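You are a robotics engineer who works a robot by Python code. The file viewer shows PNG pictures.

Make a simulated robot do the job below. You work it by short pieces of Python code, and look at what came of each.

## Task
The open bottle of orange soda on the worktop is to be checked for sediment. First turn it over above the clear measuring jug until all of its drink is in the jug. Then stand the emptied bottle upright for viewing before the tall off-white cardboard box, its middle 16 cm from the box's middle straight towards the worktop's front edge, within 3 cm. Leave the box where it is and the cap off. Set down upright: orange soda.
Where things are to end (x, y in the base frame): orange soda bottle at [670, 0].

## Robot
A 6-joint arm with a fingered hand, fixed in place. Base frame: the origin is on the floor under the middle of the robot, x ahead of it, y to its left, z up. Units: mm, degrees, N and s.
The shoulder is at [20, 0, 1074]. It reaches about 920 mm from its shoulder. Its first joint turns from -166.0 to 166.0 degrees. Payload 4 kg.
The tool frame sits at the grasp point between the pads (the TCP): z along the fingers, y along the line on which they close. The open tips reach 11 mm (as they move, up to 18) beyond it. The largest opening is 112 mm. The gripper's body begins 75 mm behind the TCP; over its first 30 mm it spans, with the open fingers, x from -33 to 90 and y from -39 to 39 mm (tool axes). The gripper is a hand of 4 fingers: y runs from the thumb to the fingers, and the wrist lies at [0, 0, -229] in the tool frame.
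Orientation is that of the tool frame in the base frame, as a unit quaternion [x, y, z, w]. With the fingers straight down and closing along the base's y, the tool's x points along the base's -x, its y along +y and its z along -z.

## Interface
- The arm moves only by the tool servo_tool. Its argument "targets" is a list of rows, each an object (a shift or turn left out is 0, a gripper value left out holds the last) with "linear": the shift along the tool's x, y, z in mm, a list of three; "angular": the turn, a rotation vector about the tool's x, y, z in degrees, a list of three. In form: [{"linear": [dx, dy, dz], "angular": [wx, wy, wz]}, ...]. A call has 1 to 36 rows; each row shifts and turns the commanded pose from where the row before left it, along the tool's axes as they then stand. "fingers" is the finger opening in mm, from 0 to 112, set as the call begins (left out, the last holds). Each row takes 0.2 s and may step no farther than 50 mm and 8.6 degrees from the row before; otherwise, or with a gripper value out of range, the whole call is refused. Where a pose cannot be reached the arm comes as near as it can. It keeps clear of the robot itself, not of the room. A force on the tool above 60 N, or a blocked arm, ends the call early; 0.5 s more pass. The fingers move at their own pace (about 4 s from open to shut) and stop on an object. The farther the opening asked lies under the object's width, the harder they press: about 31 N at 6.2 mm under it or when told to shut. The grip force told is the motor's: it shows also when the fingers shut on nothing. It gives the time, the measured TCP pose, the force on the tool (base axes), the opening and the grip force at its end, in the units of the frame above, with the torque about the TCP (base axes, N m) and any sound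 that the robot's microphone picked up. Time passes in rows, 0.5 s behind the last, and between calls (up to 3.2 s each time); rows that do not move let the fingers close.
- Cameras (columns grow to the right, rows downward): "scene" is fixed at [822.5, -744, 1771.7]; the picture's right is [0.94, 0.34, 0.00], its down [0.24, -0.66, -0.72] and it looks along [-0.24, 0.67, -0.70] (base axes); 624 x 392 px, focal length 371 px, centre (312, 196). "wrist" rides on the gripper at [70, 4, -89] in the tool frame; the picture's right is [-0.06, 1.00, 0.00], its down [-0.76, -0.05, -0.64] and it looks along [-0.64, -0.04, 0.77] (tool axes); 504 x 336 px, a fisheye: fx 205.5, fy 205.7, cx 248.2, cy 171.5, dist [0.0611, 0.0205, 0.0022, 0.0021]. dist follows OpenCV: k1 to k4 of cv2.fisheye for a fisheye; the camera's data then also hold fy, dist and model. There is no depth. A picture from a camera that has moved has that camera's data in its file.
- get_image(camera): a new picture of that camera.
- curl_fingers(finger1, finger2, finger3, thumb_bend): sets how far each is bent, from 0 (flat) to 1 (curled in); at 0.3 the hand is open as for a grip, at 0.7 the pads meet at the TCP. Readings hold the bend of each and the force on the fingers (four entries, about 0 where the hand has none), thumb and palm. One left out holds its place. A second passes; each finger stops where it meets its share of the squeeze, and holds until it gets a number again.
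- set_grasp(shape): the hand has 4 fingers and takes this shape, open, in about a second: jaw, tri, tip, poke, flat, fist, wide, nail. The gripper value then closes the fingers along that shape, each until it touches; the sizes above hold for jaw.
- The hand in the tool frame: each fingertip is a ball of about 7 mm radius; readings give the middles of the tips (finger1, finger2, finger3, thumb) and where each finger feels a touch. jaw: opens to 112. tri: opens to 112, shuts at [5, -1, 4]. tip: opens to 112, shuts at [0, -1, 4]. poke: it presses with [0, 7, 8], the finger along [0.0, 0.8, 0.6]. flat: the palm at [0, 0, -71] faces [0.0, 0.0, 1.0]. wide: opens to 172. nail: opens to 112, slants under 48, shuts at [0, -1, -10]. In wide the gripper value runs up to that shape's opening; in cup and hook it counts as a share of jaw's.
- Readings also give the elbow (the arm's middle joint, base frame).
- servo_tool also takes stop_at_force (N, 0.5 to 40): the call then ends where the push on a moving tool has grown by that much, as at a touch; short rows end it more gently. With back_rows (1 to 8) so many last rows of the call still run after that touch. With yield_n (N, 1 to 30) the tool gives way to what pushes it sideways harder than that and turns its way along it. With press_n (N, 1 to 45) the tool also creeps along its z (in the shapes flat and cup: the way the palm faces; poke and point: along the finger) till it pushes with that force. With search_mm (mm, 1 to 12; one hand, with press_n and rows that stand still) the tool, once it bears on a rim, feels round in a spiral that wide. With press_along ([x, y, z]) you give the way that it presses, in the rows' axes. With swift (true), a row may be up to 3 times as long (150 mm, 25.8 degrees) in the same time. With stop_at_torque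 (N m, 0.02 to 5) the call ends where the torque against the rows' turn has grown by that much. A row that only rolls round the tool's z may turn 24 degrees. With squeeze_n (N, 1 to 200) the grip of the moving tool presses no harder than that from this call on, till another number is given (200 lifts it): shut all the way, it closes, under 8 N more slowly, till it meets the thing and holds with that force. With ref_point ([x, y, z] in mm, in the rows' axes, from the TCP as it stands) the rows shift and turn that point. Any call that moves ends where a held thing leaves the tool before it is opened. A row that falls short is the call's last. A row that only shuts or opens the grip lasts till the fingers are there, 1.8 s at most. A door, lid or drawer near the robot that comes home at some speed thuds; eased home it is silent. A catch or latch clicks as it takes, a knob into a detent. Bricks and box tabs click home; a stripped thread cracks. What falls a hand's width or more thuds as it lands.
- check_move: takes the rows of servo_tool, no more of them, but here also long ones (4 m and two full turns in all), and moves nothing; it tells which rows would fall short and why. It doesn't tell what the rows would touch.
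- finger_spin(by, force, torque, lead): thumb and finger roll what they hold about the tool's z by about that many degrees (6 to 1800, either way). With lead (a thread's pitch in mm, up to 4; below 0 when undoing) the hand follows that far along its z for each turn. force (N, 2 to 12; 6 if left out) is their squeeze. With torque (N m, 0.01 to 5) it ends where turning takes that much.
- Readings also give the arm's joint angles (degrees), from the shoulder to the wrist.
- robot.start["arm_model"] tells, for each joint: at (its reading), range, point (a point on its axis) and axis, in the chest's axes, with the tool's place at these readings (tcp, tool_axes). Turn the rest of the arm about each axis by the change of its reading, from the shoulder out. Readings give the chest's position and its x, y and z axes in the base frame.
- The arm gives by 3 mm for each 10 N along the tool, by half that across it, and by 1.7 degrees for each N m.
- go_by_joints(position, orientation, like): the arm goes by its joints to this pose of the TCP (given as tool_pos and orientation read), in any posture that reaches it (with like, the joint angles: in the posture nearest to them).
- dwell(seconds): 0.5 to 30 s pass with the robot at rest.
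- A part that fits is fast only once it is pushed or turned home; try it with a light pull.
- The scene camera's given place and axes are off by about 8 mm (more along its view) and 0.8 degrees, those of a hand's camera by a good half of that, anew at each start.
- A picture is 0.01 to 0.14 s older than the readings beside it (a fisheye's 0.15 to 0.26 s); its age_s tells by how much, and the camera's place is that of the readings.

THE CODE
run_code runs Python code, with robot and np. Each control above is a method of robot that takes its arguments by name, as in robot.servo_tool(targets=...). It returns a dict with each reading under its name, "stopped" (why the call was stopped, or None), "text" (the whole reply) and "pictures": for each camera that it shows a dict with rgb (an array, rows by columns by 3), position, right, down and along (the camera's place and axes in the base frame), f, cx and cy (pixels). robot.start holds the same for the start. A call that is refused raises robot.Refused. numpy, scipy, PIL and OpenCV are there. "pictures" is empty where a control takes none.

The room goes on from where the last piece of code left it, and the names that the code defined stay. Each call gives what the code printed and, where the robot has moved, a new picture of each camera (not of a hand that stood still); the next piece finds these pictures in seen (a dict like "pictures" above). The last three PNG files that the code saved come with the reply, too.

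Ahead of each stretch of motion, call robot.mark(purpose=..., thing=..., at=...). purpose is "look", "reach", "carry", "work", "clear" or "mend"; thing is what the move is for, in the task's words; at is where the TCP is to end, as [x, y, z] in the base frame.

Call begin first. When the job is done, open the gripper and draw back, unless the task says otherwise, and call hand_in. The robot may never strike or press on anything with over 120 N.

Request:
begin()

```text
The code runs in /workdir/runs/start0.
time_s: 0.0
tool_pos: [245.5, 215.7, 1336.7]
orientation: [-0.001, 1.0, 0.002, 0.0]
force: [0.6, -0.1, 0.3]
ft_torque: [0.01, 0.04, 0.03]
grip_width: 112.0
finger_force: 0.0
shape: jaw
bend: [0.3, 0.3, 0.3, 0.3]
finger forces: [0.0, 0.0, 0.0, 0.0, 0.0, 0.0]
fingertips: [[19.1, 61.7, 5.2], [0.7, 61.8, 5.2], [-19.3, 61.4, 4.7], [0.3, -63.8, 3.5]]
joint angles: [-43.6, -1.8, 0.0, 79.3, 0.3, 102.3, -46.7]
elbow: [37.6, 17.7, 1462.9]
chest position: [-0.7, 0.7, 1074.0]
chest axes: [[1.0, 0.0004, 0.0], [-0.0004, 1.0, 0.0], [0.0, 0.0, 1.0]]
at 0 s; pictures: scene, wrist
```

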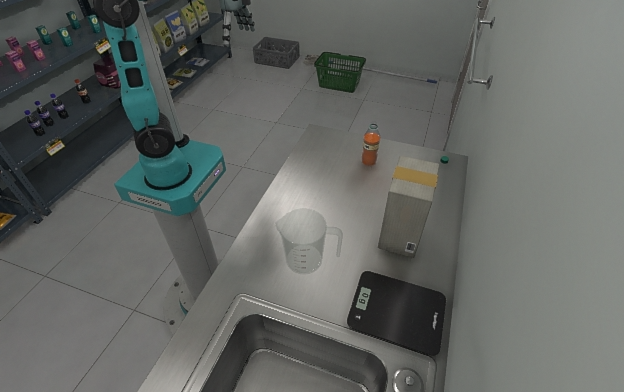

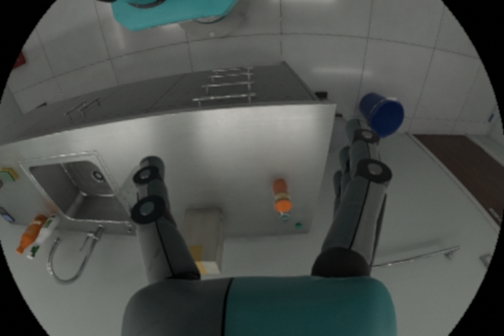

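```python
from PIL import Image
import json
s=robot.start
for k,v in s.items():
    if k!='pictures': print(k, v)
for c,p in s['pictures'].items():
    print(c,{k:v for k,v in p.items() if k!='rgb'})
    Image.fromarray(p['rgb']).resize((p['rgb'].shape[1]*3,p['rgb'].shape[0]*3),Image.LANCZOS).save(c+'0.png')
```

```text
stopped None
text time_s: 0.0
tool_pos: [245.5, 215.7, 1336.7]
orientation: [-0.001, 1.0, 0.002, 0.0]
force: [0.6, -0.1, 0.3]
ft_torque: [0.01, 0.04, 0.03]
grip_width: 112.0
finger_force: 0.0
shape: jaw
bend: [0.3, 0.3, 0.3, 0.3]
finger forces: [0.0, 0.0, 0.0, 0.0, 0.0, 0.0]
fingertips: [[19.1, 61.7, 5.2], [0.7, 61.8, 5.2], [-19.3, 61.4, 4.7], [0.3, -63.8, 3.5]]
joint angles: [-43.6, -1.8, 0.0, 79.3, 0.3, 102.3, -46.7]
elbow: [37.6, 17.7, 1462.9]
chest position: [-0.7, 0.7, 1074.0]
chest axes: [[1.0, 0.0004, 0.0], [-0.0004, 1.0, 0.0], [0.0, 0.0, 1.0]]
time_s 0.0
tool_pos [245.5, 215.7, 1336.7]
orientation [-0.001, 1.0, 0.002, 0.0]
force [0.6, -0.1, 0.3]
ft_torque [0.01, 0.04, 0.03]
grip_width 112.0
finger_force 0.0
shape jaw
bend [0.3, 0.3, 0.3, 0.3]
finger forces [0.0, 0.0, 0.0, 0.0, 0.0, 0.0]
fingertips [[19.1, 61.7, 5.2], [0.7, 61.8, 5.2], [-19.3, 61.4, 4.7], [0.3, -63.8, 3.5]]
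joint angles [-43.6, -1.8, 0.0, 79.3, 0.3, 102.3, -46.7]
elbow [37.6, 17.7, 1462.9]
chest position [-0.7, 0.7, 1074.0]
chest axes [[1.0, 0.0004, 0.0], [-0.0004, 1.0, 0.0], [0.0, 0.0, 1.0]]
arm_model {'at': [-43.64, -1.75, 0.0, 79.34, 0.27, 102.32, -46.66], 'range': [[-164.0, 164.0], [-84.0, 118.0], [0.0, 0.0], [2.0, 147.0], [-84.0, 84.0], [-115.0, 115.0], [-172.0, 172.0]], 'point': [[20.0, 0.0, -164.7], [20.0, 0.0, 0.0], [17.4, -2.5, 116.5], [38.4, 17.5, 389.4], [190.8, 162.9, 474.0], [245.9, 214.9, 490.7], [246.0, 215.1, 420.7]], 'axis': [[0.0, 0.0, -1.0], [-0.6901, 0.7237, 0.0], [0.0, 0.0, 0.0], [-0.6901, 0.7237, 0.0], [0.1556, 0.1484, -0.9766], [-0.6868, 0.7268, 0.001], [0.0005, 0.0019, -1.0]], 'slides': [False, False, False, False, False, False, False], 'tcp': [246.0, 215.4, 261.9], 'tool_axes': [[-1.0, -0.0007, -0.0005], [-0.0007, 1.0, 0.0019], [0.0005, 0.0019, -1.0]]}
scene {'position': array([ 822.5, -744. , 1771.7]), 'right': array([0.9404, 0.34  , 0.    ]), 'down': array([ 0.2373, -0.6565, -0.716 ]), 'along': array([-0.2434,  0.6734, -0.6981]), 'f': 370.8, 'cx': 312.0, 'cy': 196.0, 'age_s': 0.042}
wrist {'position': array([ 176.2,  219.7, 1425.2]), 'right': array([0.0634, 0.998 , 0.0033]), 'down': array([ 0.7657, -0.0508,  0.6412]), 'along': array([ 0.6401, -0.0381, -0.7673]), 'f': 205.5, 'cx': 248.2, 'cy': 171.5, 'fy': 205.7, 'dist': array([0.0611, 0.0205, 0.0022, 0.0021]), 'model': 'fisheye', 'age_s': 0.244}
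at 0 s; pictures: scene0.png, wrist0.png
```

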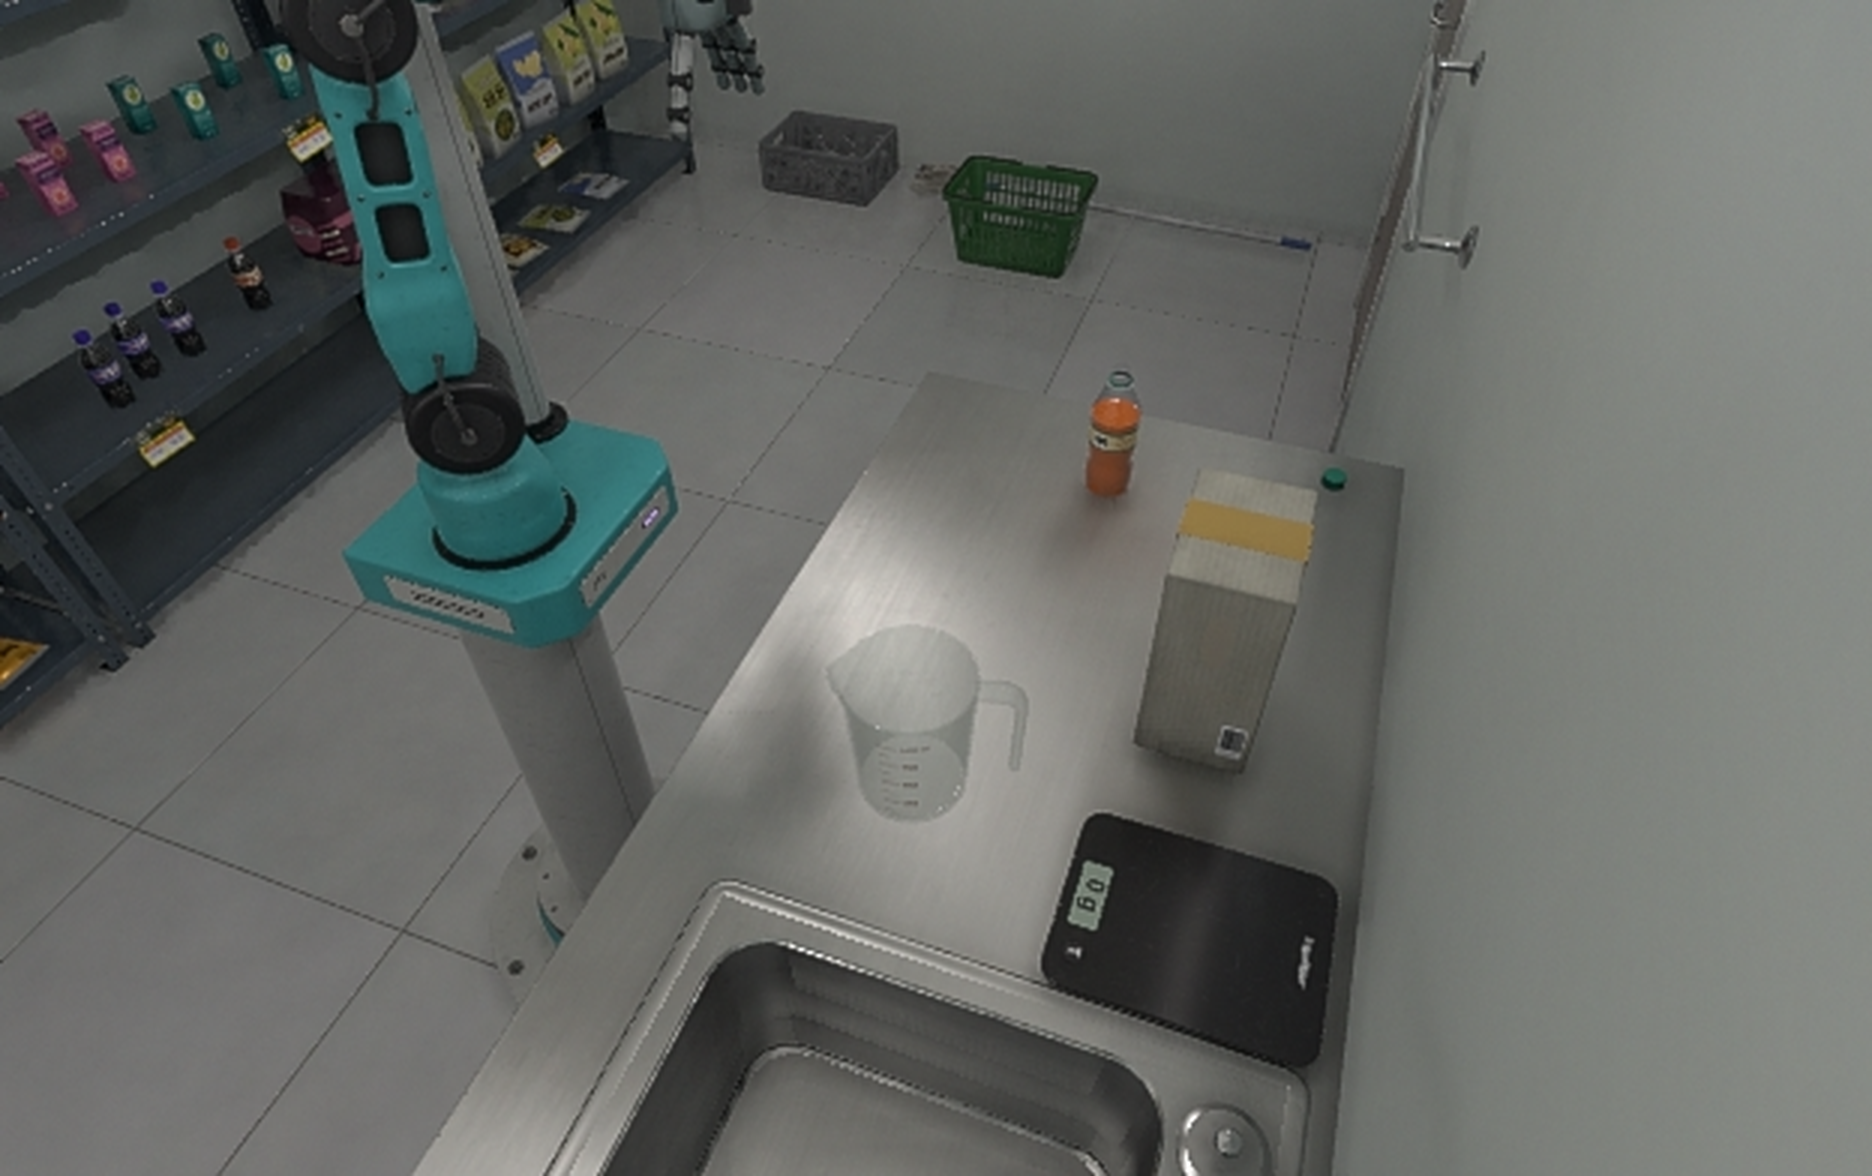

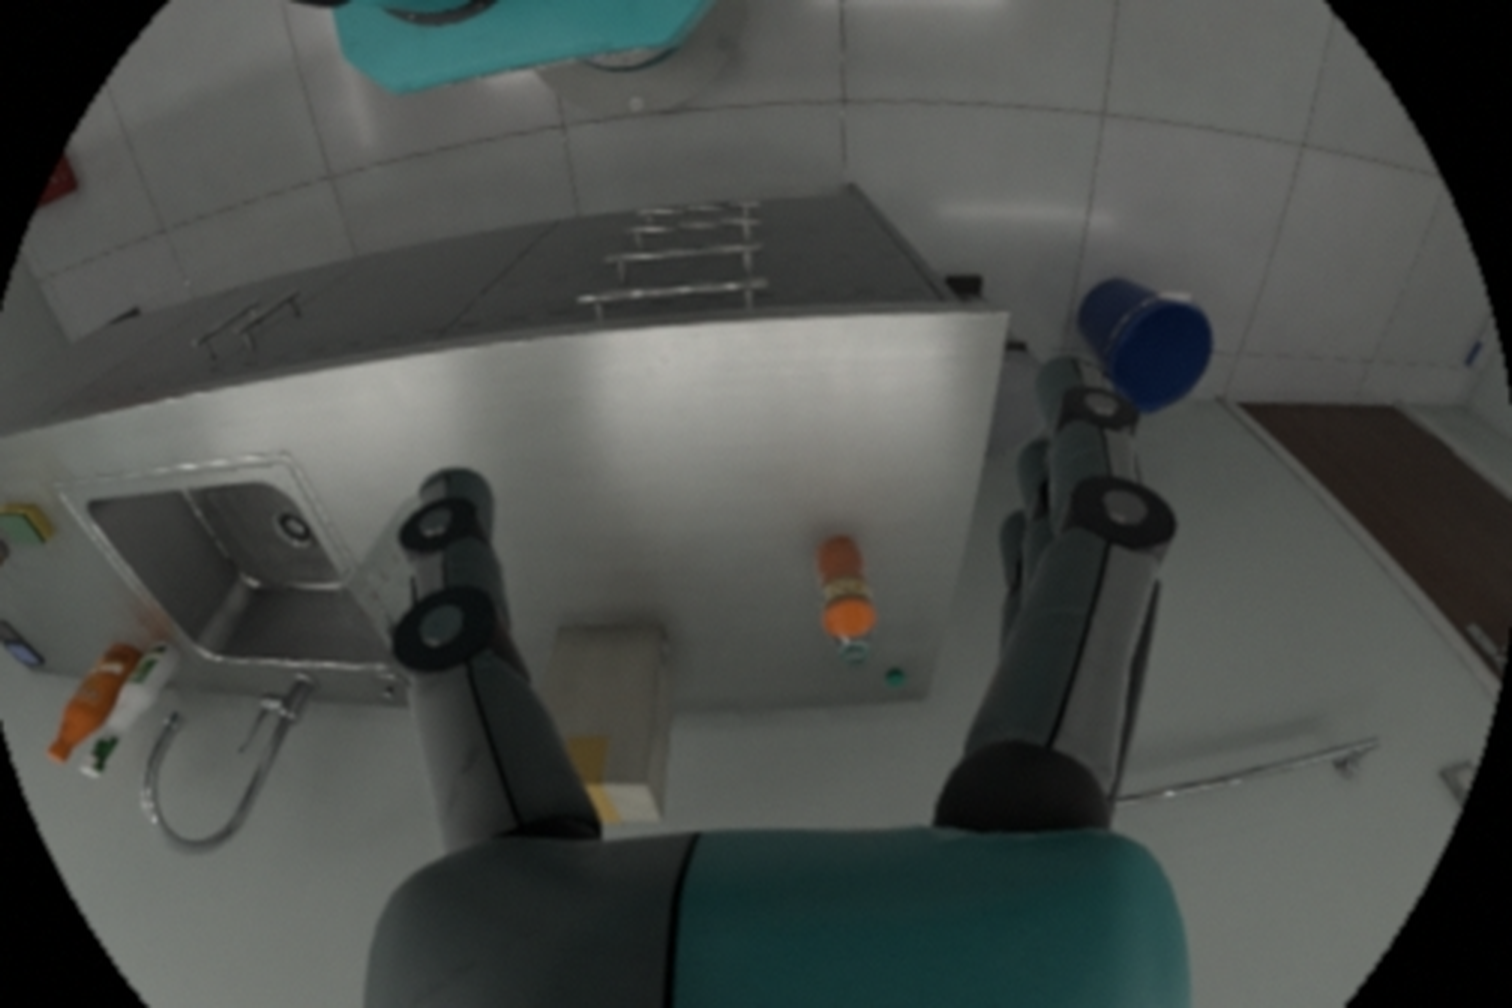

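```python
import cv2
from scipy.spatial.transform import Rotation as Rot
S0=s['pictures']['scene']; W0=s['pictures']['wrist']
def ray(p,u,v):
    if p.get('model')=='fisheye':
        K=np.array([[p['f'],0,p['cx']],[0,p['fy'],p['cy']],[0,0,1]])
        x=(u-p['cx'])/p['f']; y=(v-p['cy'])/p['fy']; rd=np.hypot(x,y); k=p['dist']
        th=rd
        for i in range(30):
            f=th*(1+k[0]*th**2+k[1]*th**4+k[2]*th**6+k[3]*th**8)-rd
            df=1+3*k[0]*th**2+5*k[1]*th**4+7*k[2]*th**6+9*k[3]*th**8
            th-=f/df
        d=np.sin(th)*(x*p['right']+y*p['down'])/max(rd,1e-9)+np.cos(th)*p['along']
    else:
        d=(u-p['cx'])/p['f']*p['right']+(v-p['cy'])/p['f']*p['down']+p['along']
    return np.array(p['position']),d/np.linalg.norm(d)
def proj(p,X):
    d=np.array(X,float)-p['position']
    x=d@p['right'];y=d@p['down'];z=d@p['along']
    if p.get('model')=='fisheye':
        r=np.hypot(x,y); th=np.arctan2(r,z);k=p['dist']
        td=th*(1+k[0]*th**2+k[1]*th**4+k[2]*th**6+k[3]*th**8)
        return np.stack([p['cx']+p['f']*td*x/r,p['cy']+p['fy']*td*y/r],-1)
    return np.stack([p['cx']+p['f']*x/z,p['cy']+p['f']*y/z],-1)
def tri(*rays):
    A=np.zeros((3,3));b=np.zeros(3)
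    for o,d in rays:
        M=np.eye(3)-np.outer(d,d);A+=M;b+=M@o
    X=np.linalg.solve(A,b)
    return X.round(1),[round(float(np.linalg.norm(np.cross(X-o,d))),1) for o,d in rays]
def onz(p,u,v,z):
    o,d=ray(p,u,v); return (o+d*(z-o[2])/d[2]).round(1)
def crop(p,x0,y0,x1,y1,k,name):
    Image.fromarray(p['rgb'][y0:y1,x0:x1]).resize(((x1-x0)*k,(y1-y0)*k),Image.BICUBIC).save(name)
pairs={'corner front':((927,372),(1007,313)),'corner back':((1404,468),(928,697)),'cap':((1334,478),(896,677)),'mouth':((1121,378),(854,655)),
'sinkcorner':((722,880),(288,453)),'box top far front':((1200,471),(648,785))}
for n,(a,b) in pairs.items():
    print(n,tri(ray(S0,a[0]/3,a[1]/3),ray(W0,b[0]/3,b[1]/3)))
crop(S0,345,115,400,175,14,'a.png');crop(S0,265,195,355,285,10,'b.png');crop(W0,260,165,310,235,12,'c.png')
```

```text
corner front (array([376.8, 440.9, 936.6]), [5.5, 5.5])
corner back (array([991.3, 457.7, 919.9]), [9.6, 9.6])
cap (array([911.7, 395.1, 931.1]), [8.5, 8.5])
mouth (array([ 657.3,  299.4, 1075.5]), [7.8, 7.8])
sinkcorner (array([ 473.8, -322.9,  916.2]), [0.9, 0.9])
box top far front (array([ 775.7,   83.1, 1142.6]), [3.0, 3.0])
at 0 s; pictures: a.png, b.png, c.png
```

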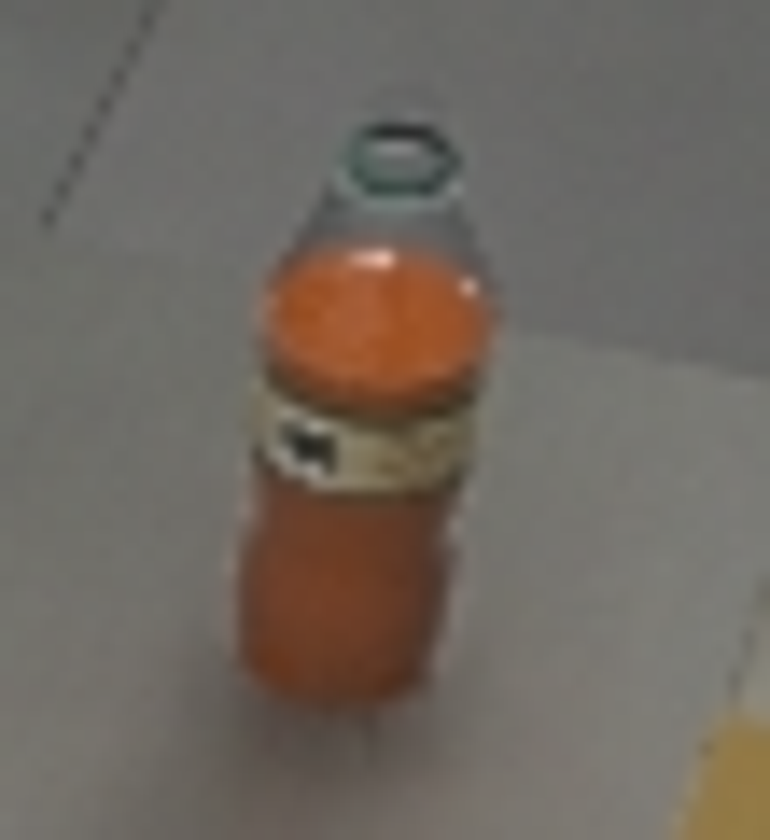

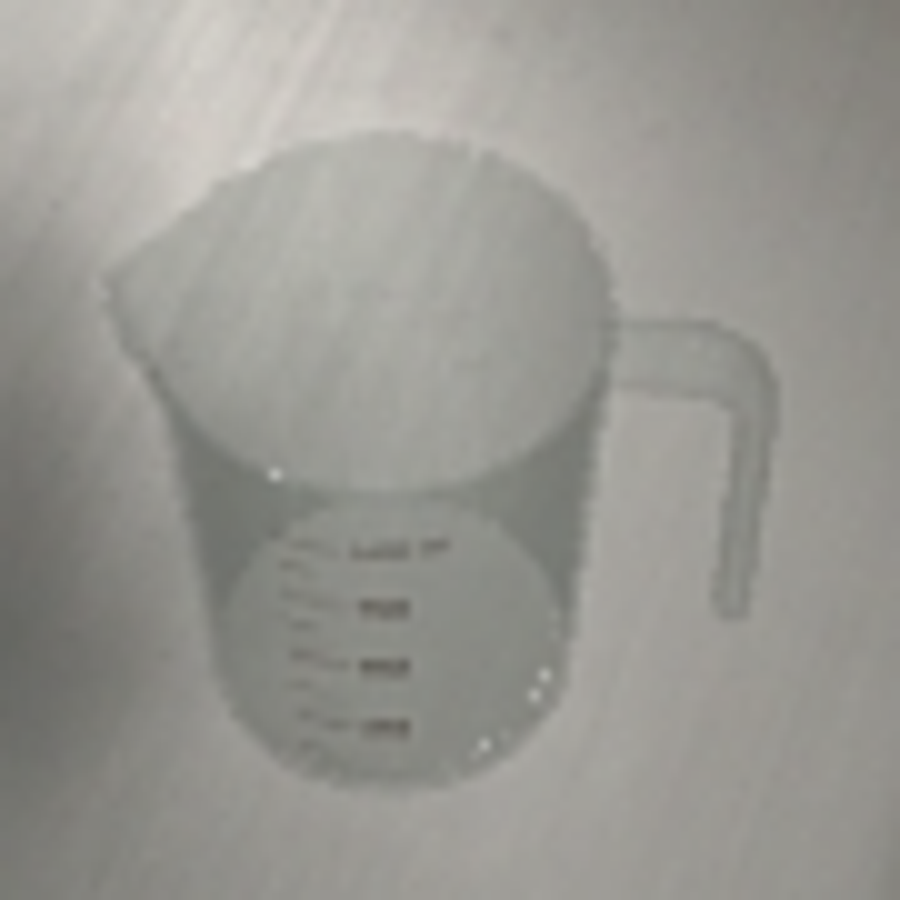

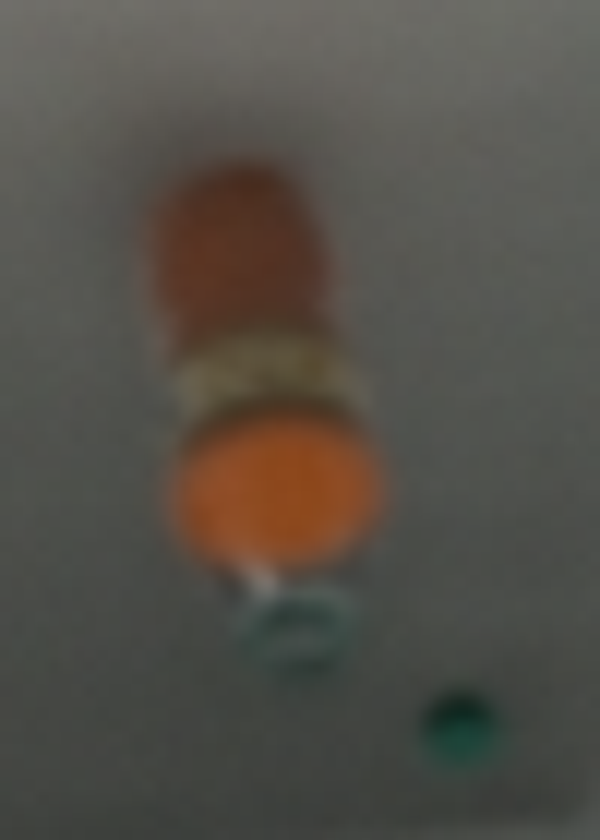

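```python
def avg(cam,n=6):
    ps=[robot.get_image(camera=cam)['pictures'][cam] for i in range(n)]
    p=dict(ps[-1]); p['rgb']=np.mean([q['rgb'].astype(float) for q in ps],0).round().astype(np.uint8); return p
S1=avg('scene');W1=avg('wrist')
print({k:v for k,v in W1.items() if k!='rgb'})
def cropg(p,x0,y0,x1,y1,k,name,gain=True):
    a=p['rgb'][y0:y1,x0:x1].astype(float)
    if gain:
        lo,hi=np.percentile(a,0.5),np.percentile(a,99.8); a=np.clip((a-lo)/(hi-lo)*255,0,255)
    Image.fromarray(a.astype(np.uint8)).resize(((x1-x0)*k,(y1-y0)*k),Image.BICUBIC).save(name)
cropg(S1,295,110,475,270,7,'a.png');cropg(W1,80,85,345,285,6,'b.png');cropg(S1,100,0,270,230,6,'c.png')
```

```text
{'position': array([ 176.2,  219.7, 1425.2]), 'right': array([0.0634, 0.998 , 0.0033]), 'down': array([ 0.7657, -0.0508,  0.6412]), 'along': array([ 0.6401, -0.0381, -0.7673]), 'f': 205.5, 'cx': 248.2, 'cy': 171.5, 'fy': 205.7, 'dist': array([0.0611, 0.0205, 0.0022, 0.0021]), 'model': 'fisheye', 'age_s': 0.244}
at 0 s; pictures: a.png, b.png, c.png
```

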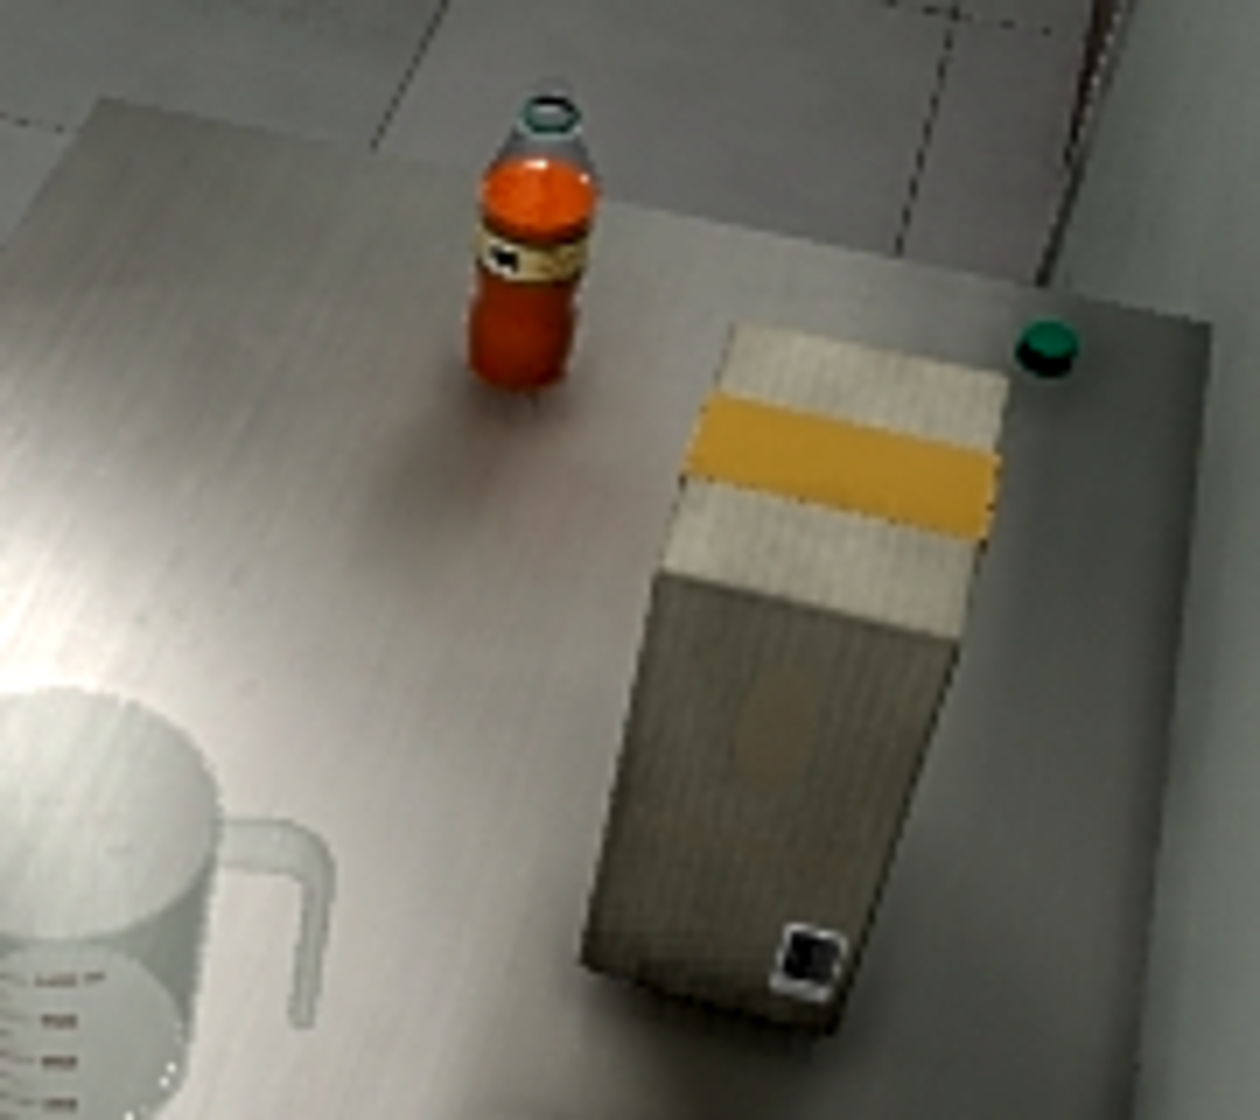

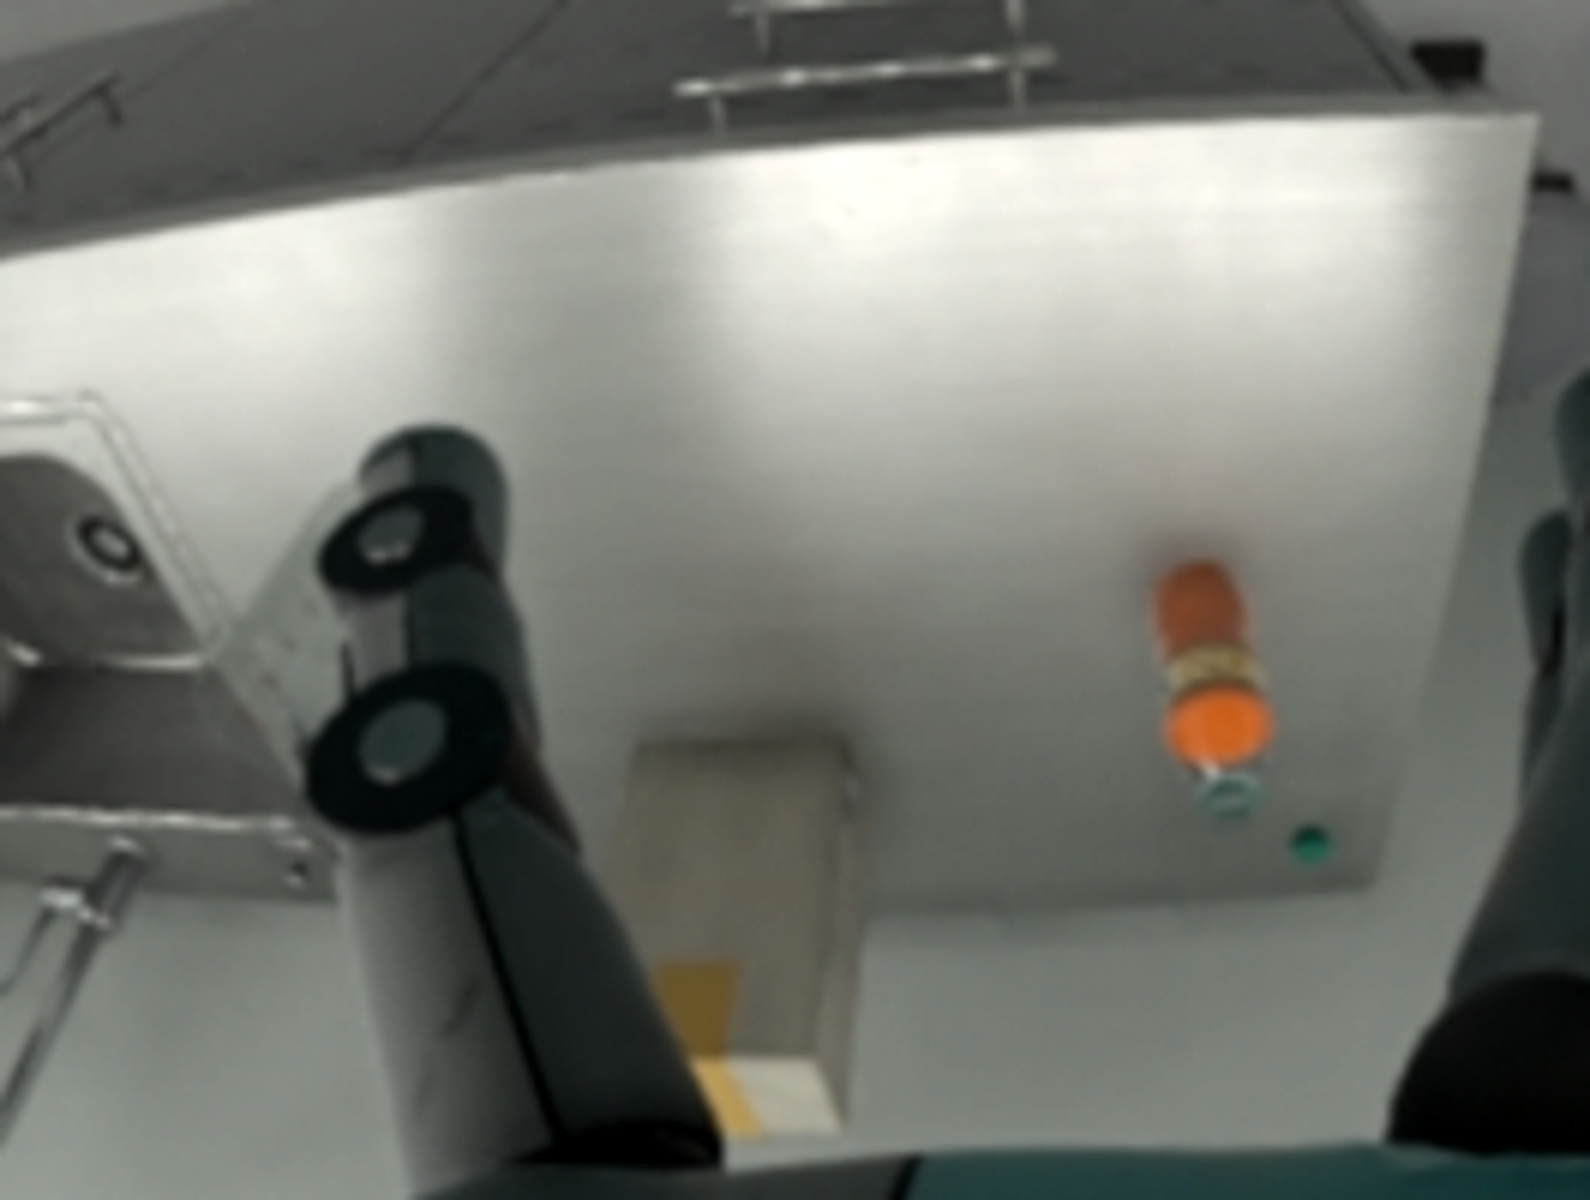

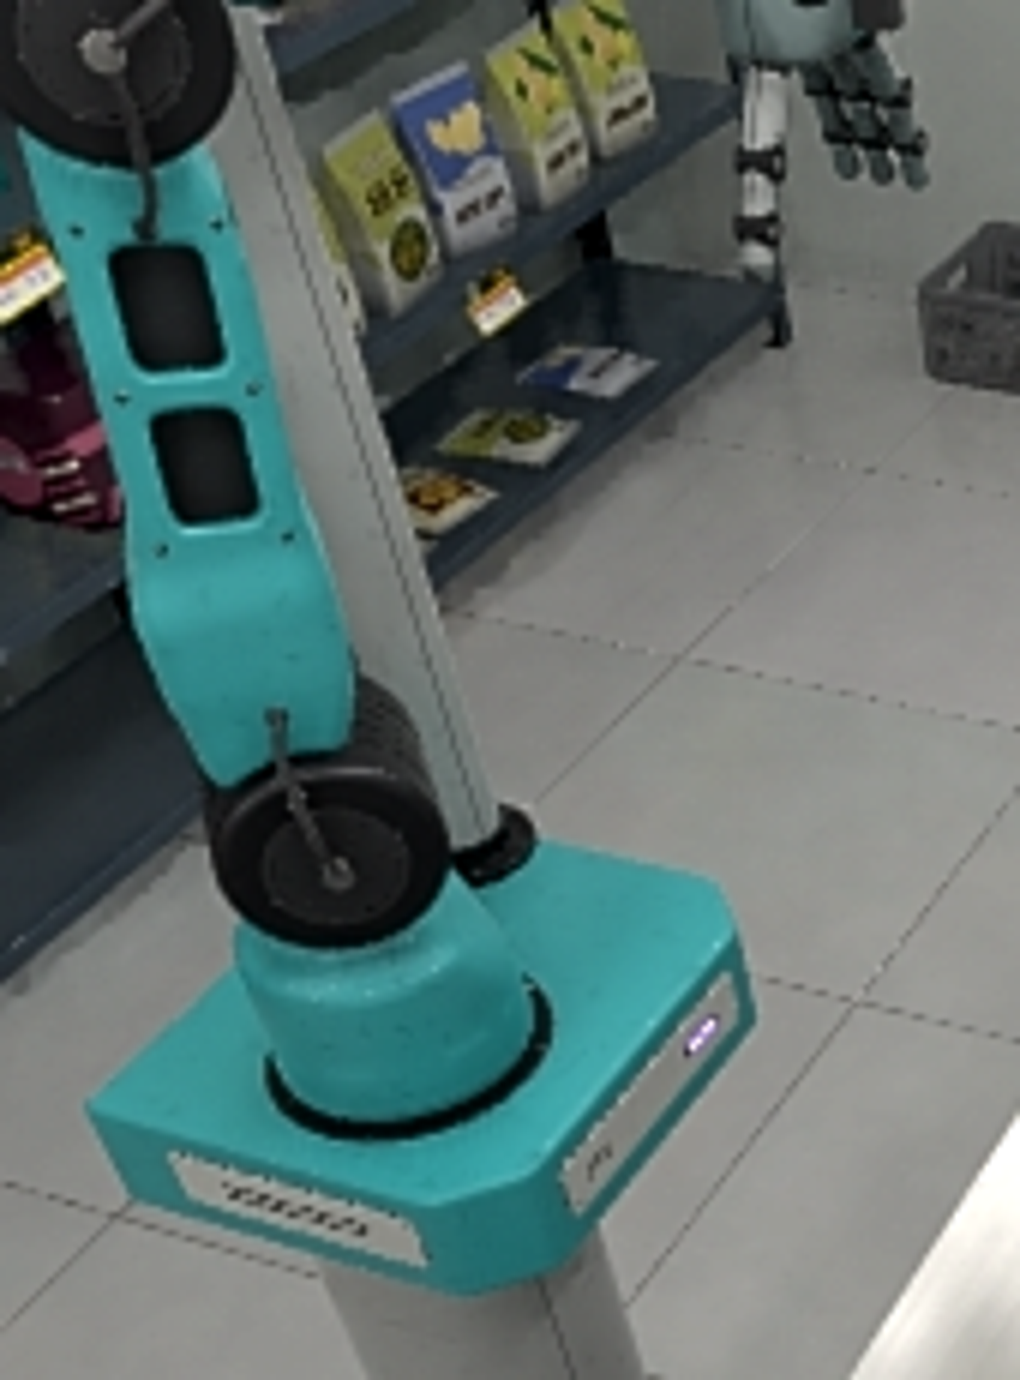

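```python
from scipy.optimize import least_squares
A=lambda x,y:(295+x/7,110+y/7)
B=lambda x,y:(80+x/6,85+y/6)
C=lambda x,y:(100+x/6,y/6)
def adj(p,d):
    q=dict(p); M=np.stack([p['right'],p['down'],p['along']],1)
    q['position']=p['position']+M@d[:3]
    M2=M@Rot.from_rotvec(np.radians(d[3:6])).as_matrix()
    q['right'],q['down'],q['along']=M2.T; return q
R0=Rot.from_quat(s['orientation']);P0=np.array(s['tool_pos'])
tips=R0.apply(s['fingertips'])+P0
print(proj(S1,tips),[C(848,167),C(882,170),C(917,176),C(757,262)])
print(proj(W1,tips))
names=['zt','xf','xb','ye','bx','by','bw','bl','bh','capx','capy','ox','oy','zr','zl','sx','sy']
x0=np.array([920,380,990,450,830,0,100,160,230,911,395,657,299,1075,1040,474,-323.])
def model(v):
    g=dict(zip(names,v)); zt=g['zt']
    bx,by,w,l,h=g['bx'],g['by'],g['bw']/2,g['bl']/2,g['bh']
    return g,dict(cf=[g['xf'],g['ye'],zt],cb=[g['xb'],g['ye'],zt],
      tff=[bx-w,by+l,zt+h],tfb=[bx+w,by+l,zt+h],tnb=[bx+w,by-l,zt+h],tnf=[bx-w,by-l,zt+h],
      bnf=[bx-w,by-l,zt],bnb=[bx+w,by-l,zt],bff=[bx-w,by+l,zt],bfb=[bx+w,by+l,zt],cap=[g['capx'],g['capy'],zt+13],ring=[g['ox'],g['oy'],g['zr']],liq=[g['ox'],g['oy'],g['zl']],sink=[g['sx'],g['sy'],zt+2])
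obsS=dict(cf=A(101,96),cb=A(1212,324),tff=A(733,322),tfb=A(1011,376),tnb=A(961,641),tnf=A(660,570),bnf=A(580,963),bnb=A(833,1035),cap=A(1050,338),ring=A(551,114),liq=A(540,194),sink=(722/3,880/3))
obsW=dict(cf=B(1538,116),cb=B(1378,884),tff=B(815,1060),tfb=B(842,1130),bff=B(843,738),bnf=B(638,745),cap=B(1312,848),ring=B(1228,795),liq=B(1220,727),sink=B(90,395))
wviews=[(W1,obsW)]
def res(v,verbose=False):
    Sx=adj(S1,v[:6]); g,m=model(v[12:]); r=[]
    for k,o in obsS.items():
        e=proj(Sx,m[k])-o; r+=list(e/0.4)
        if verbose: print('S',k,e.round(2))
    for W,ob in wviews:
        Wx=adj(W,v[6:12])
        for k,o in ob.items():
            e=proj(Wx,m[k])-o; r+=list(e/0.5)
            if verbose: print('W',k,e.round(2))
    Wx=adj(W1,v[6:12])
    e=proj(Sx,tips)-np.array([C(848,167),C(882,170),C(917,176),C(757,262)]); r+=list(e.ravel()/0.8)
    if verbose: print('tips',e.round(2))
    for p,uv in [(Sx,(415/3,1174/3)),(Wx,B(0,262)),(Wx,B(600,170))]:
        o,d=ray(p,*uv); X=o+d*(g['zt']-o[2])/d[2]; r.append((X[0]-g['xf'])/2)
        if verbose: print('edge',X.round(1))
    r+=list(v[:6]/np.array([6,6,10,.6,.6,.6]))+list(v[6:12]/np.array([3,3,5,.35,.35,.35]))
    r+=[(g['bx']-830)/4,g['by']/4]
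    return np.array(r)
sol=least_squares(res,np.r_[np.zeros(12),x0]); res(sol.x,True)
cov=np.linalg.inv(sol.jac.T@sol.jac); sd=np.sqrt(np.diag(cov))
print(sol.x[:12].round(2)); print({n:(round(a,1),round(b,1)) for n,a,b in zip(names,sol.x[12:],sd[12:])})
```

```text
[[242.58588442  34.34667036]
 [247.98250685  35.11842784]
 [253.80367036  35.85923135]
 [227.9017218   50.87674686]] [(241.33333333333334, 27.833333333333332), (247.0, 28.333333333333332), (252.83333333333334, 29.333333333333332), (226.16666666666669, 43.666666666666664)]
[[359.31225267 126.39428097]
 [352.2023629  153.91774128]
 [344.4590166  179.53781144]
 [144.7264646  166.97153435]]
S cf [0.33 0.09]
S cb [-0.13 -0.38]
S tff [ 0.4  -0.12]
S tfb [-0.26  0.44]
S tnb [ 0.09 -0.16]
S tnf [ 0.06 -0.2 ]
S bnf [0.07 0.25]
S bnb [ 0.04 -0.08]
S cap [-0.06  0.08]
S ring [-0.12  0.25]
S liq [-0.07 -0.01]
S sink [-0.44 -0.18]
W cf [ 0.13 -0.27]
W cb [-0.74  0.58]
W tff [-0.58 -0.4 ]
W tfb [0.43 0.23]
W bff [ 0.53 -0.5 ]
W bnf [-0.57 -0.72]
W cap [0.12 0.18]
W ring [0.4  0.33]
W liq [-0.13  0.03]
W sink [0.28 1.01]
tips [[ 0.   -0.3 ]
 [-0.21 -0.04]
 [-0.17 -0.32]
 [ 0.38  0.62]]
edge [ 380.3 -618.6  909.9]
edge [ 381.9 -350.9  909.9]
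edge [383.3  18.  909.9]
[ 1.71  1.25  4.51 -0.78 -0.08  0.18 -1.24 -0.31 -2.35  0.02 -0.09  0.19]
{'zt': (np.float64(909.9), np.float64(4.0)), 'xf': (np.float64(381.7), np.float64(2.1)), 'xb': (np.float64(997.7), np.float64(4.3)), 'ye': (np.float64(449.9), np.float64(4.6)), 'bx': (np.float64(831.1), np.float64(2.9)), 'by': (np.float64(1.8), np.float64(2.6)), 'bw': (np.float64(102.8), np.float64(1.0)), 'bl': (np.float64(144.7), np.float64(1.5)), 'bh': (np.float64(226.7), np.float64(1.9)), 'capx': (np.float64(918.3), np.float64(3.8)), 'capy': (np.float64(389.8), np.float64(4.5)), 'ox': (np.float64(664.0), np.float64(2.4)), 'oy': (np.float64(296.0), np.float64(3.3)), 'zr': (np.float64(1060.8), np.float64(3.1)), 'zl': (np.float64(1015.6), np.float64(3.4)), 'sx': (np.float64(476.7), np.float64(2.3)), 'sy': (np.float64(-334.8), np.float64(3.2))}
at 0 s; pictures: none, as the robot has not moved
```

```python
dS=sol.x[:6].copy(); dW=sol.x[6:12].copy()
Sx=adj(S1,dS); Wx=adj(W1,dW); ZT=910
J=lambda x,y:(265+x/10,195+y/10)
top=[J(390,130),J(300,145),J(500,157),J(580,225),J(614,310),J(580,405),J(500,468),J(390,493),J(275,473),J(200,420)]
bot=[J(390,793),J(300,770),J(230,705),J(480,772),J(555,705),J(390,500),J(270,540),J(520,545)]
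def rj(v):
    r=[]
    for uv in top:
        o,d=ray(Sx,*uv);X=o+d*(v[2]-o[2])/d[2]; r.append(np.hypot(*(X[:2]-v[:2]))-v[3])
    for uv in bot:
        o,d=ray(Sx,*uv);X=o+d*(ZT+2-o[2])/d[2]; r.append(np.hypot(*(X[:2]-v[:2]))-v[4])
    return r
sj=least_squares(rj,[570,-130,1050,60,50]);print(sj.x.round(1),np.round(sj.fun,1))
print('spout',onz(Sx,*J(103,280),sj.x[2]),'handle',onz(Sx,*J(775,380),sj.x[2]-20))
def hgt(p,uv,xy):
    o,d=ray(p,*uv); t=((np.array(xy)-o[:2])@d[:2])/(d[:2]@d[:2]); X=o+t*d; 
    return round(X[2]-ZT,1), round(float(np.cross(np.r_[d[:2]/np.linalg.norm(d[:2]),0],np.r_[X[:2]-xy,0])[2]),1)
bxy=np.array([664,296.])
for n,uv in dict(mouth=A(554,88),ringL=A(523,114),ringR=A(580,116),liqL=A(481,190),liqR=A(598,198),labL=A(476,240),labR=A(588,250),waistL=A(478,285),waistR=A(577,293),botL=A(468,335),botR=A(573,345)).items(): print(n,hgt(Sx,uv,bxy))
cropg(S1,355,115,390,170,20,'a.png');cropg(W1,265,170,300,230,18,'b.png')
```

```text
[ 595.1 -179.6 1056.3   58.6   49.2] [ 1.3  0.4 -0.1 -1.8 -0.3  0.2  0.9  0.7  0.1 -1.4  0.2 -0.6 -0.2  0.1
  0.6 -0.1  0.5 -0.4]
spout [ 525.9 -195.8 1056.3] handle [ 691.4 -153.8 1036.3]
mouth (np.float64(166.3), -0.1)
ringL (np.float64(150.3), 12.6)
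ringR (np.float64(152.6), -13.9)
liqL (np.float64(104.6), 28.1)
liqR (np.float64(107.6), -28.1)
labL (np.float64(74.4), 27.7)
labR (np.float64(76.1), -27.2)
waistL (np.float64(46.7), 24.1)
waistR (np.float64(49.0), -25.1)
botL (np.float64(14.3), 26.2)
botR (np.float64(16.0), -27.1)
at 0 s; pictures: a.png, b.png
```

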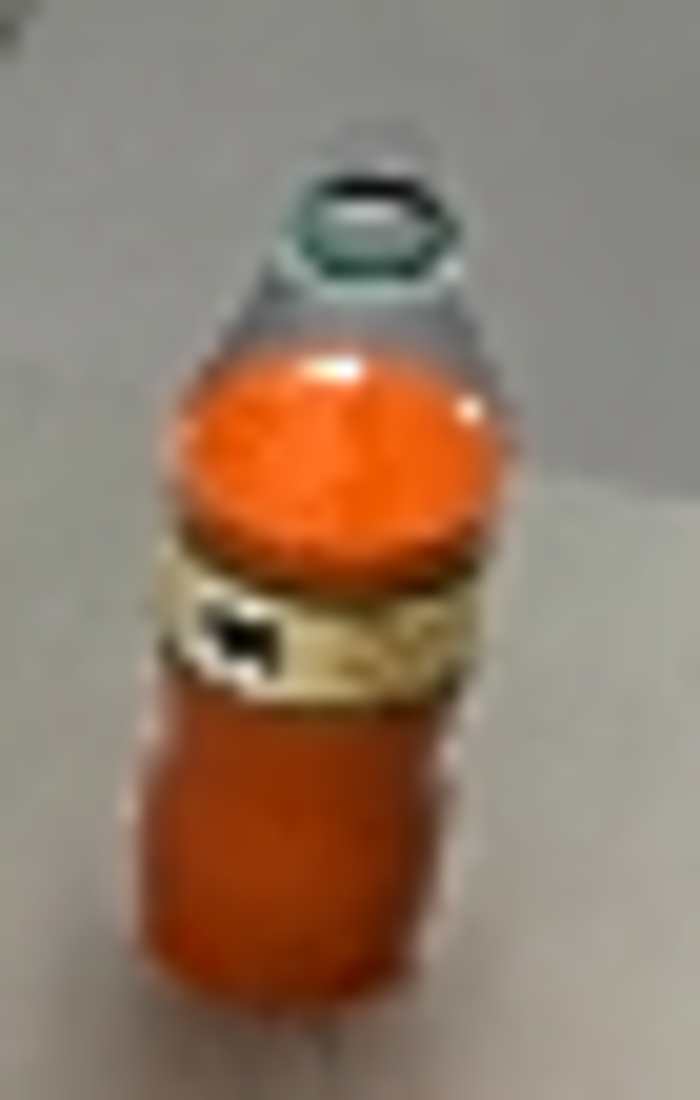

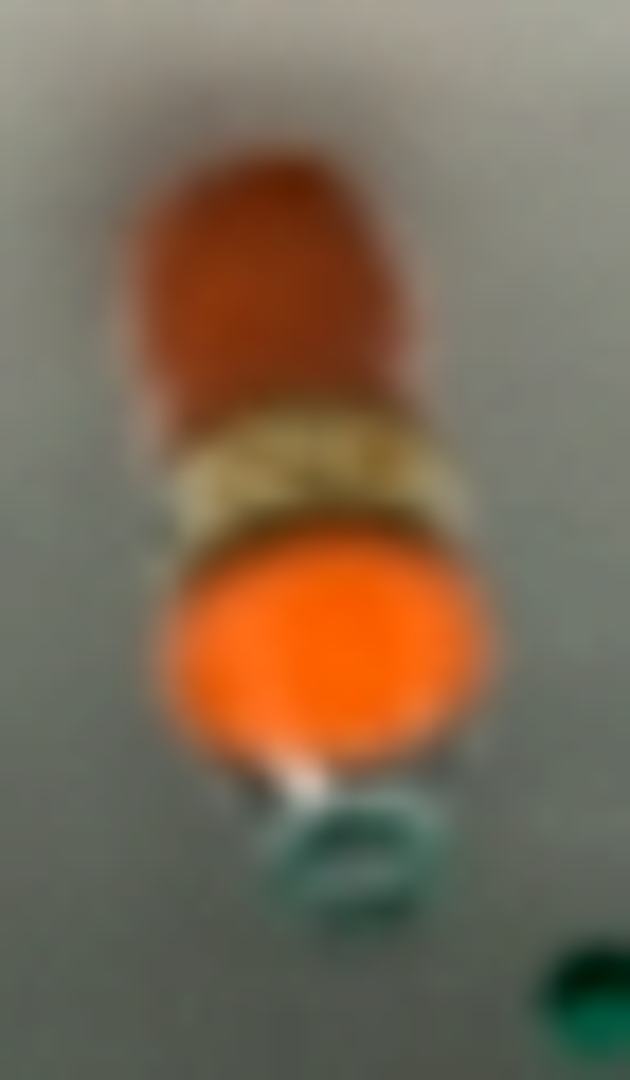

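```python
am=s['arm_model']; CH=np.array([-0.7,0.7,1074.0])
q_at=np.array(am['at']);PT=np.array(am['point']);AX=np.array(am['axis']);RG=np.array(am['range'])
IDX=[0,1,3,4,5,6]
def fk(q,pts=False):
    R=np.eye(3);t=np.zeros(3);P=[]
    for i in IDX:
        P.append(R@PT[i]+t+CH)
        Ri=Rot.from_rotvec(AX[i]/np.linalg.norm(AX[i])*np.radians(q[i]-q_at[i])).as_matrix()
        t=R@(PT[i]-Ri@PT[i])+t; R=R@Ri
    p=R@np.array(am['tcp'])+t+CH; Rt=Rot.from_matrix(R@np.array(am['tool_axes']).T)
    return (p,Rt,np.array(P)) if pts else (p,Rt)
def ik(p,R,q0):
    def f(x):
        q=np.zeros(7);q[IDX]=x;pp,RR=fk(q); return np.r_[pp-p,200*(RR*R.inv()).as_rotvec()]
    r=least_squares(f,np.array(q0)[IDX]);q=np.zeros(7);q[IDX]=r.x;return q,np.linalg.norm(r.fun)
def ori(yaw,pitch,roll=0):
    y,p=np.radians([yaw,pitch]); z=np.array([np.cos(y)*np.cos(p),np.sin(y)*np.cos(p),-np.sin(p)])
    x=np.array([np.cos(y)*np.sin(p),np.sin(y)*np.sin(p),np.cos(p)])
    return Rot.from_matrix(np.stack([x,np.cross(z,x),z],1))*Rot.from_rotvec([0,0,np.radians(roll)])
np.set_printoptions(suppress=True,linewidth=160)
for name,p,yaws in [('grasp',[664,296,986],[0,10,15,25,35,40,50]),('place',[670,0,986],[-25,-15,-10,0,10,15,25]),('prepour',[600,-60,1060],[-30,-20,-10,0,10])]:
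  for pitch in [8]:
    for yaw in yaws:
        q,e=ik(np.array(p),ori(yaw,pitch),[-20,50,0,100,0,-50,-170]); print(name,pitch,yaw,q.round(0),round(e,2),fk(q,True)[2][3:5].round(0).tolist())
```

```text
grasp 8 0 [ -42.   59.    0.   94.   56.  -36. -222.] 0.0 [[380.0, 330.0, 1057.0], [437.0, 296.0, 1018.0]]
grasp 8 10 [ -37.   56.    0.  100.   44.  -48. -230.] 0.0 [[390.0, 285.0, 1069.0], [441.0, 257.0, 1018.0]]
grasp 8 15 [ -34.   55.    0.  102.   33.  -54. -239.] 0.0 [[400.0, 258.0, 1077.0], [445.0, 237.0, 1018.0]]
grasp 8 25 [ -24.   53.    0.  105.   -2.  -59. -271.] 0.0 [[432.0, 186.0, 1089.0], [459.0, 200.0, 1018.0]]
grasp 8 35 [ -15.   55.    0.  102.  -35.  -53. -302.] 0.0 [[465.0, 117.0, 1076.0], [478.0, 166.0, 1018.0]]
grasp 8 40 [ -11.   56.    0.  100.  -45.  -48. -311.] 0.0 [[479.0, 92.0, 1068.0], [490.0, 150.0, 1018.0]]
grasp 8 50 [  -6.   60.    0.   93.  -56.  -35. -318.] 0.0 [[506.0, 56.0, 1056.0], [518.0, 122.0, 1018.0]]
place 8 -25 [ -21.   57.    0.  108.   66.  -39. -207.] 0.0 [[431.0, 159.0, 1048.0], [465.0, 96.0, 1018.0]]
place 8 -15 [ -16.   55.    0.  113.   59.  -53. -213.] 0.0 [[424.0, 120.0, 1057.0], [451.0, 59.0, 1018.0]]
place 8 -10 [ -13.   53.    0.  115.   50.  -60. -220.] 0.0 [[423.0, 95.0, 1066.0], [447.0, 39.0, 1018.0]]
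place 8 0 [   0.   49.    0.  118.   -0.  -68. -270.] 0.0 [[425.0, -1.0, 1093.0], [443.0, -0.0, 1018.0]]
place 8 10 [  13.   53.    0.  115.  -51.  -59. -320.] 0.0 [[423.0, -95.0, 1066.0], [447.0, -39.0, 1018.0]]
place 8 15 [  17.   55.    0.  113.  -59.  -53. -328.] 0.0 [[424.0, -120.0, 1057.0], [451.0, -59.0, 1018.0]]
place 8 25 [  21.   57.    0.  108.  -66.  -39. -333.] 0.0 [[431.0, -159.0, 1048.0], [465.0, -96.0, 1018.0]]
prepour 8 -30 [ -19.   44.    0.  125.   70.  -38. -201.] 0.0 [[375.0, 121.0, 1117.0], [404.0, 53.0, 1092.0]]
prepour 8 -20 [ -14.   41.    0.  130.   64.  -53. -206.] 0.0 [[366.0, 84.0, 1125.0], [387.0, 17.0, 1092.0]]
prepour 8 -10 [  -4.   36.    0.  132.   35.  -66. -235.] 0.0 [[361.0, 23.0, 1154.0], [377.0, -21.0, 1092.0]]
prepour 8 0 [  19.   38.    0.  132.  -46.  -64. -315.] 0.0 [[346.0, -109.0, 1145.0], [373.0, -60.0, 1092.0]]
prepour 8 10 [  27.   42.    0.  129.  -66.  -50. -336.] 0.0 [[341.0, -160.0, 1123.0], [377.0, -99.0, 1092.0]]
at 0 s; pictures: none, as the robot has not moved
```

```python
last=s
def cur():
    return np.array(last['tool_pos'],float),Rot.from_quat(last['orientation'])
def rows_of(poses,start=None):
    p,R=start if start is not None else cur(); rows=[]
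    for p2,R2 in poses:
        rows.append(dict(linear=[float(v) for v in R.inv().apply(np.array(p2)-p)],angular=[float(v) for v in np.degrees((R.inv()*R2).as_rotvec())])); p,R=np.array(p2,float),R2
    return rows
def stat(rows): return len(rows),round(max(np.linalg.norm(r['linear']) for r in rows),1),round(max(np.linalg.norm(r['angular']) for r in rows),1)
def ease(n): 
    t=np.arange(1,n+1)/n; return t*t*(3-2*t)
def slerp(Ra,Rb,t): return Ra*Rot.from_rotvec(t*(Ra.inv()*Rb).as_rotvec())
def line(a,b,n): return [(a[0]+(np.array(b[0])-a[0])*t,slerp(a[1],b[1],t)) for t in ease(n)]
def qpath(poses,q=None):
    q=np.array(last['joint angles']) if q is None else q; out=[]
    for p,R in poses:
        q,e=ik(np.array(p),R,q); out.append(np.r_[q,e])
    return np.array(out)
PITCH=22
Rg=ori(24,PITCH,180); Pg=np.array([664,296,ZT+78.])
Ppre=Pg-Rg.apply([0,0,115])
poses=line(cur(),(Ppre,Rg),17); rows=rows_of(poses); print(stat(rows),Ppre)
print(qpath(poses+[(Pg,Rg)]).round(0))
print(robot.check_move(targets=rows+rows_of([(Pg,Rg)],(Ppre,Rg)))['text'])
for nm,p,R in [('place',[670,0,988],ori(0,22,180)),('p0',[620,-60,1060],ori(-8,22,180)),('p90',[610,-75,1095],ori(-8,8,270)),('p170',[597,-165,1170],ori(-14,-12,350))]:
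    print(nm,ik(np.array(p),R,[0,50,0,110,0,-50,0 if nm in('p90','p170') else -90])[0].round(0))
```

```text
(17, np.float64(39.2), np.float64(6.3)) [ 566.59217115  252.63124042 1031.07975824]
[[ -43.   -2.    0.   80.   -1.  101.  -46.    0.]
 [ -41.   -2.    0.   82.   -8.   98.  -42.    0.]
 [ -34.   -1.    0.   83.  -37.   93.  -21.    0.]
 [ -28.   10.    0.   71. -101.   92.   35.    0.]
 [ -32.   18.    0.   63. -139.   96.   76.    0.]
 [ -35.   20.    0.   70. -160.  109.   99.    0.]
 [ -35.   20.    0.   82. -167.  127.  105.    0.]
 [ -35.   21.    0.   94. -169.  146.  106.    0.]
 [ -33.   24.    0.  104. -171.  164.  106.    0.]
 [ -32.   28.    0.  112. -171.  182.  105.    0.]
 [ -30.   33.    0.  118. -172.  199.  103.    0.]
 [ -28.   38.    0.  122. -173.  214.  101.    0.]
 [ -27.   44.    0.  123. -174.  226.   99.    0.]
 [ -26.   49.    0.  123. -175.  234.   97.    0.]
 [ -25.   53.    0.  122. -177.  240.   94.    0.]
 [ -25.   55.    0.  121. -178.  243.   92.    0.]
 [ -25.   56.    0.  120. -178.  244.   92.    0.]
 [ -25.   71.    0.   72. -179.  211.   91.    0.]]
would fall short: row 4, 5, 6, 7, 8, 9, 10, 11, 12, 13, 14, 15, 16, 17, 18 (row 4: joint 4 at its end (1 is at the shoulder); short by 8.0 mm and 1.0 degrees; another posture of the arm reaches the last pose)
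fingertips at the last pose, as now bent (base frame): [[638.0, 350.0, 968.0], [644.0, 353.0, 986.0], [651.0, 356.0, 1003.0], [693.0, 237.0, 987.0]]
place [  0.  42.   0. 115.  -0. -45. -90.]
p0 [  3.  29.   0. 124.   6. -40. -85.]
p90 [  6.  30.   0. 129.   4. -60.   4.]
p170 [  28.   46.    0.  126. -108.  -75.  -26.]
at 0 s; pictures: scene, wrist
```

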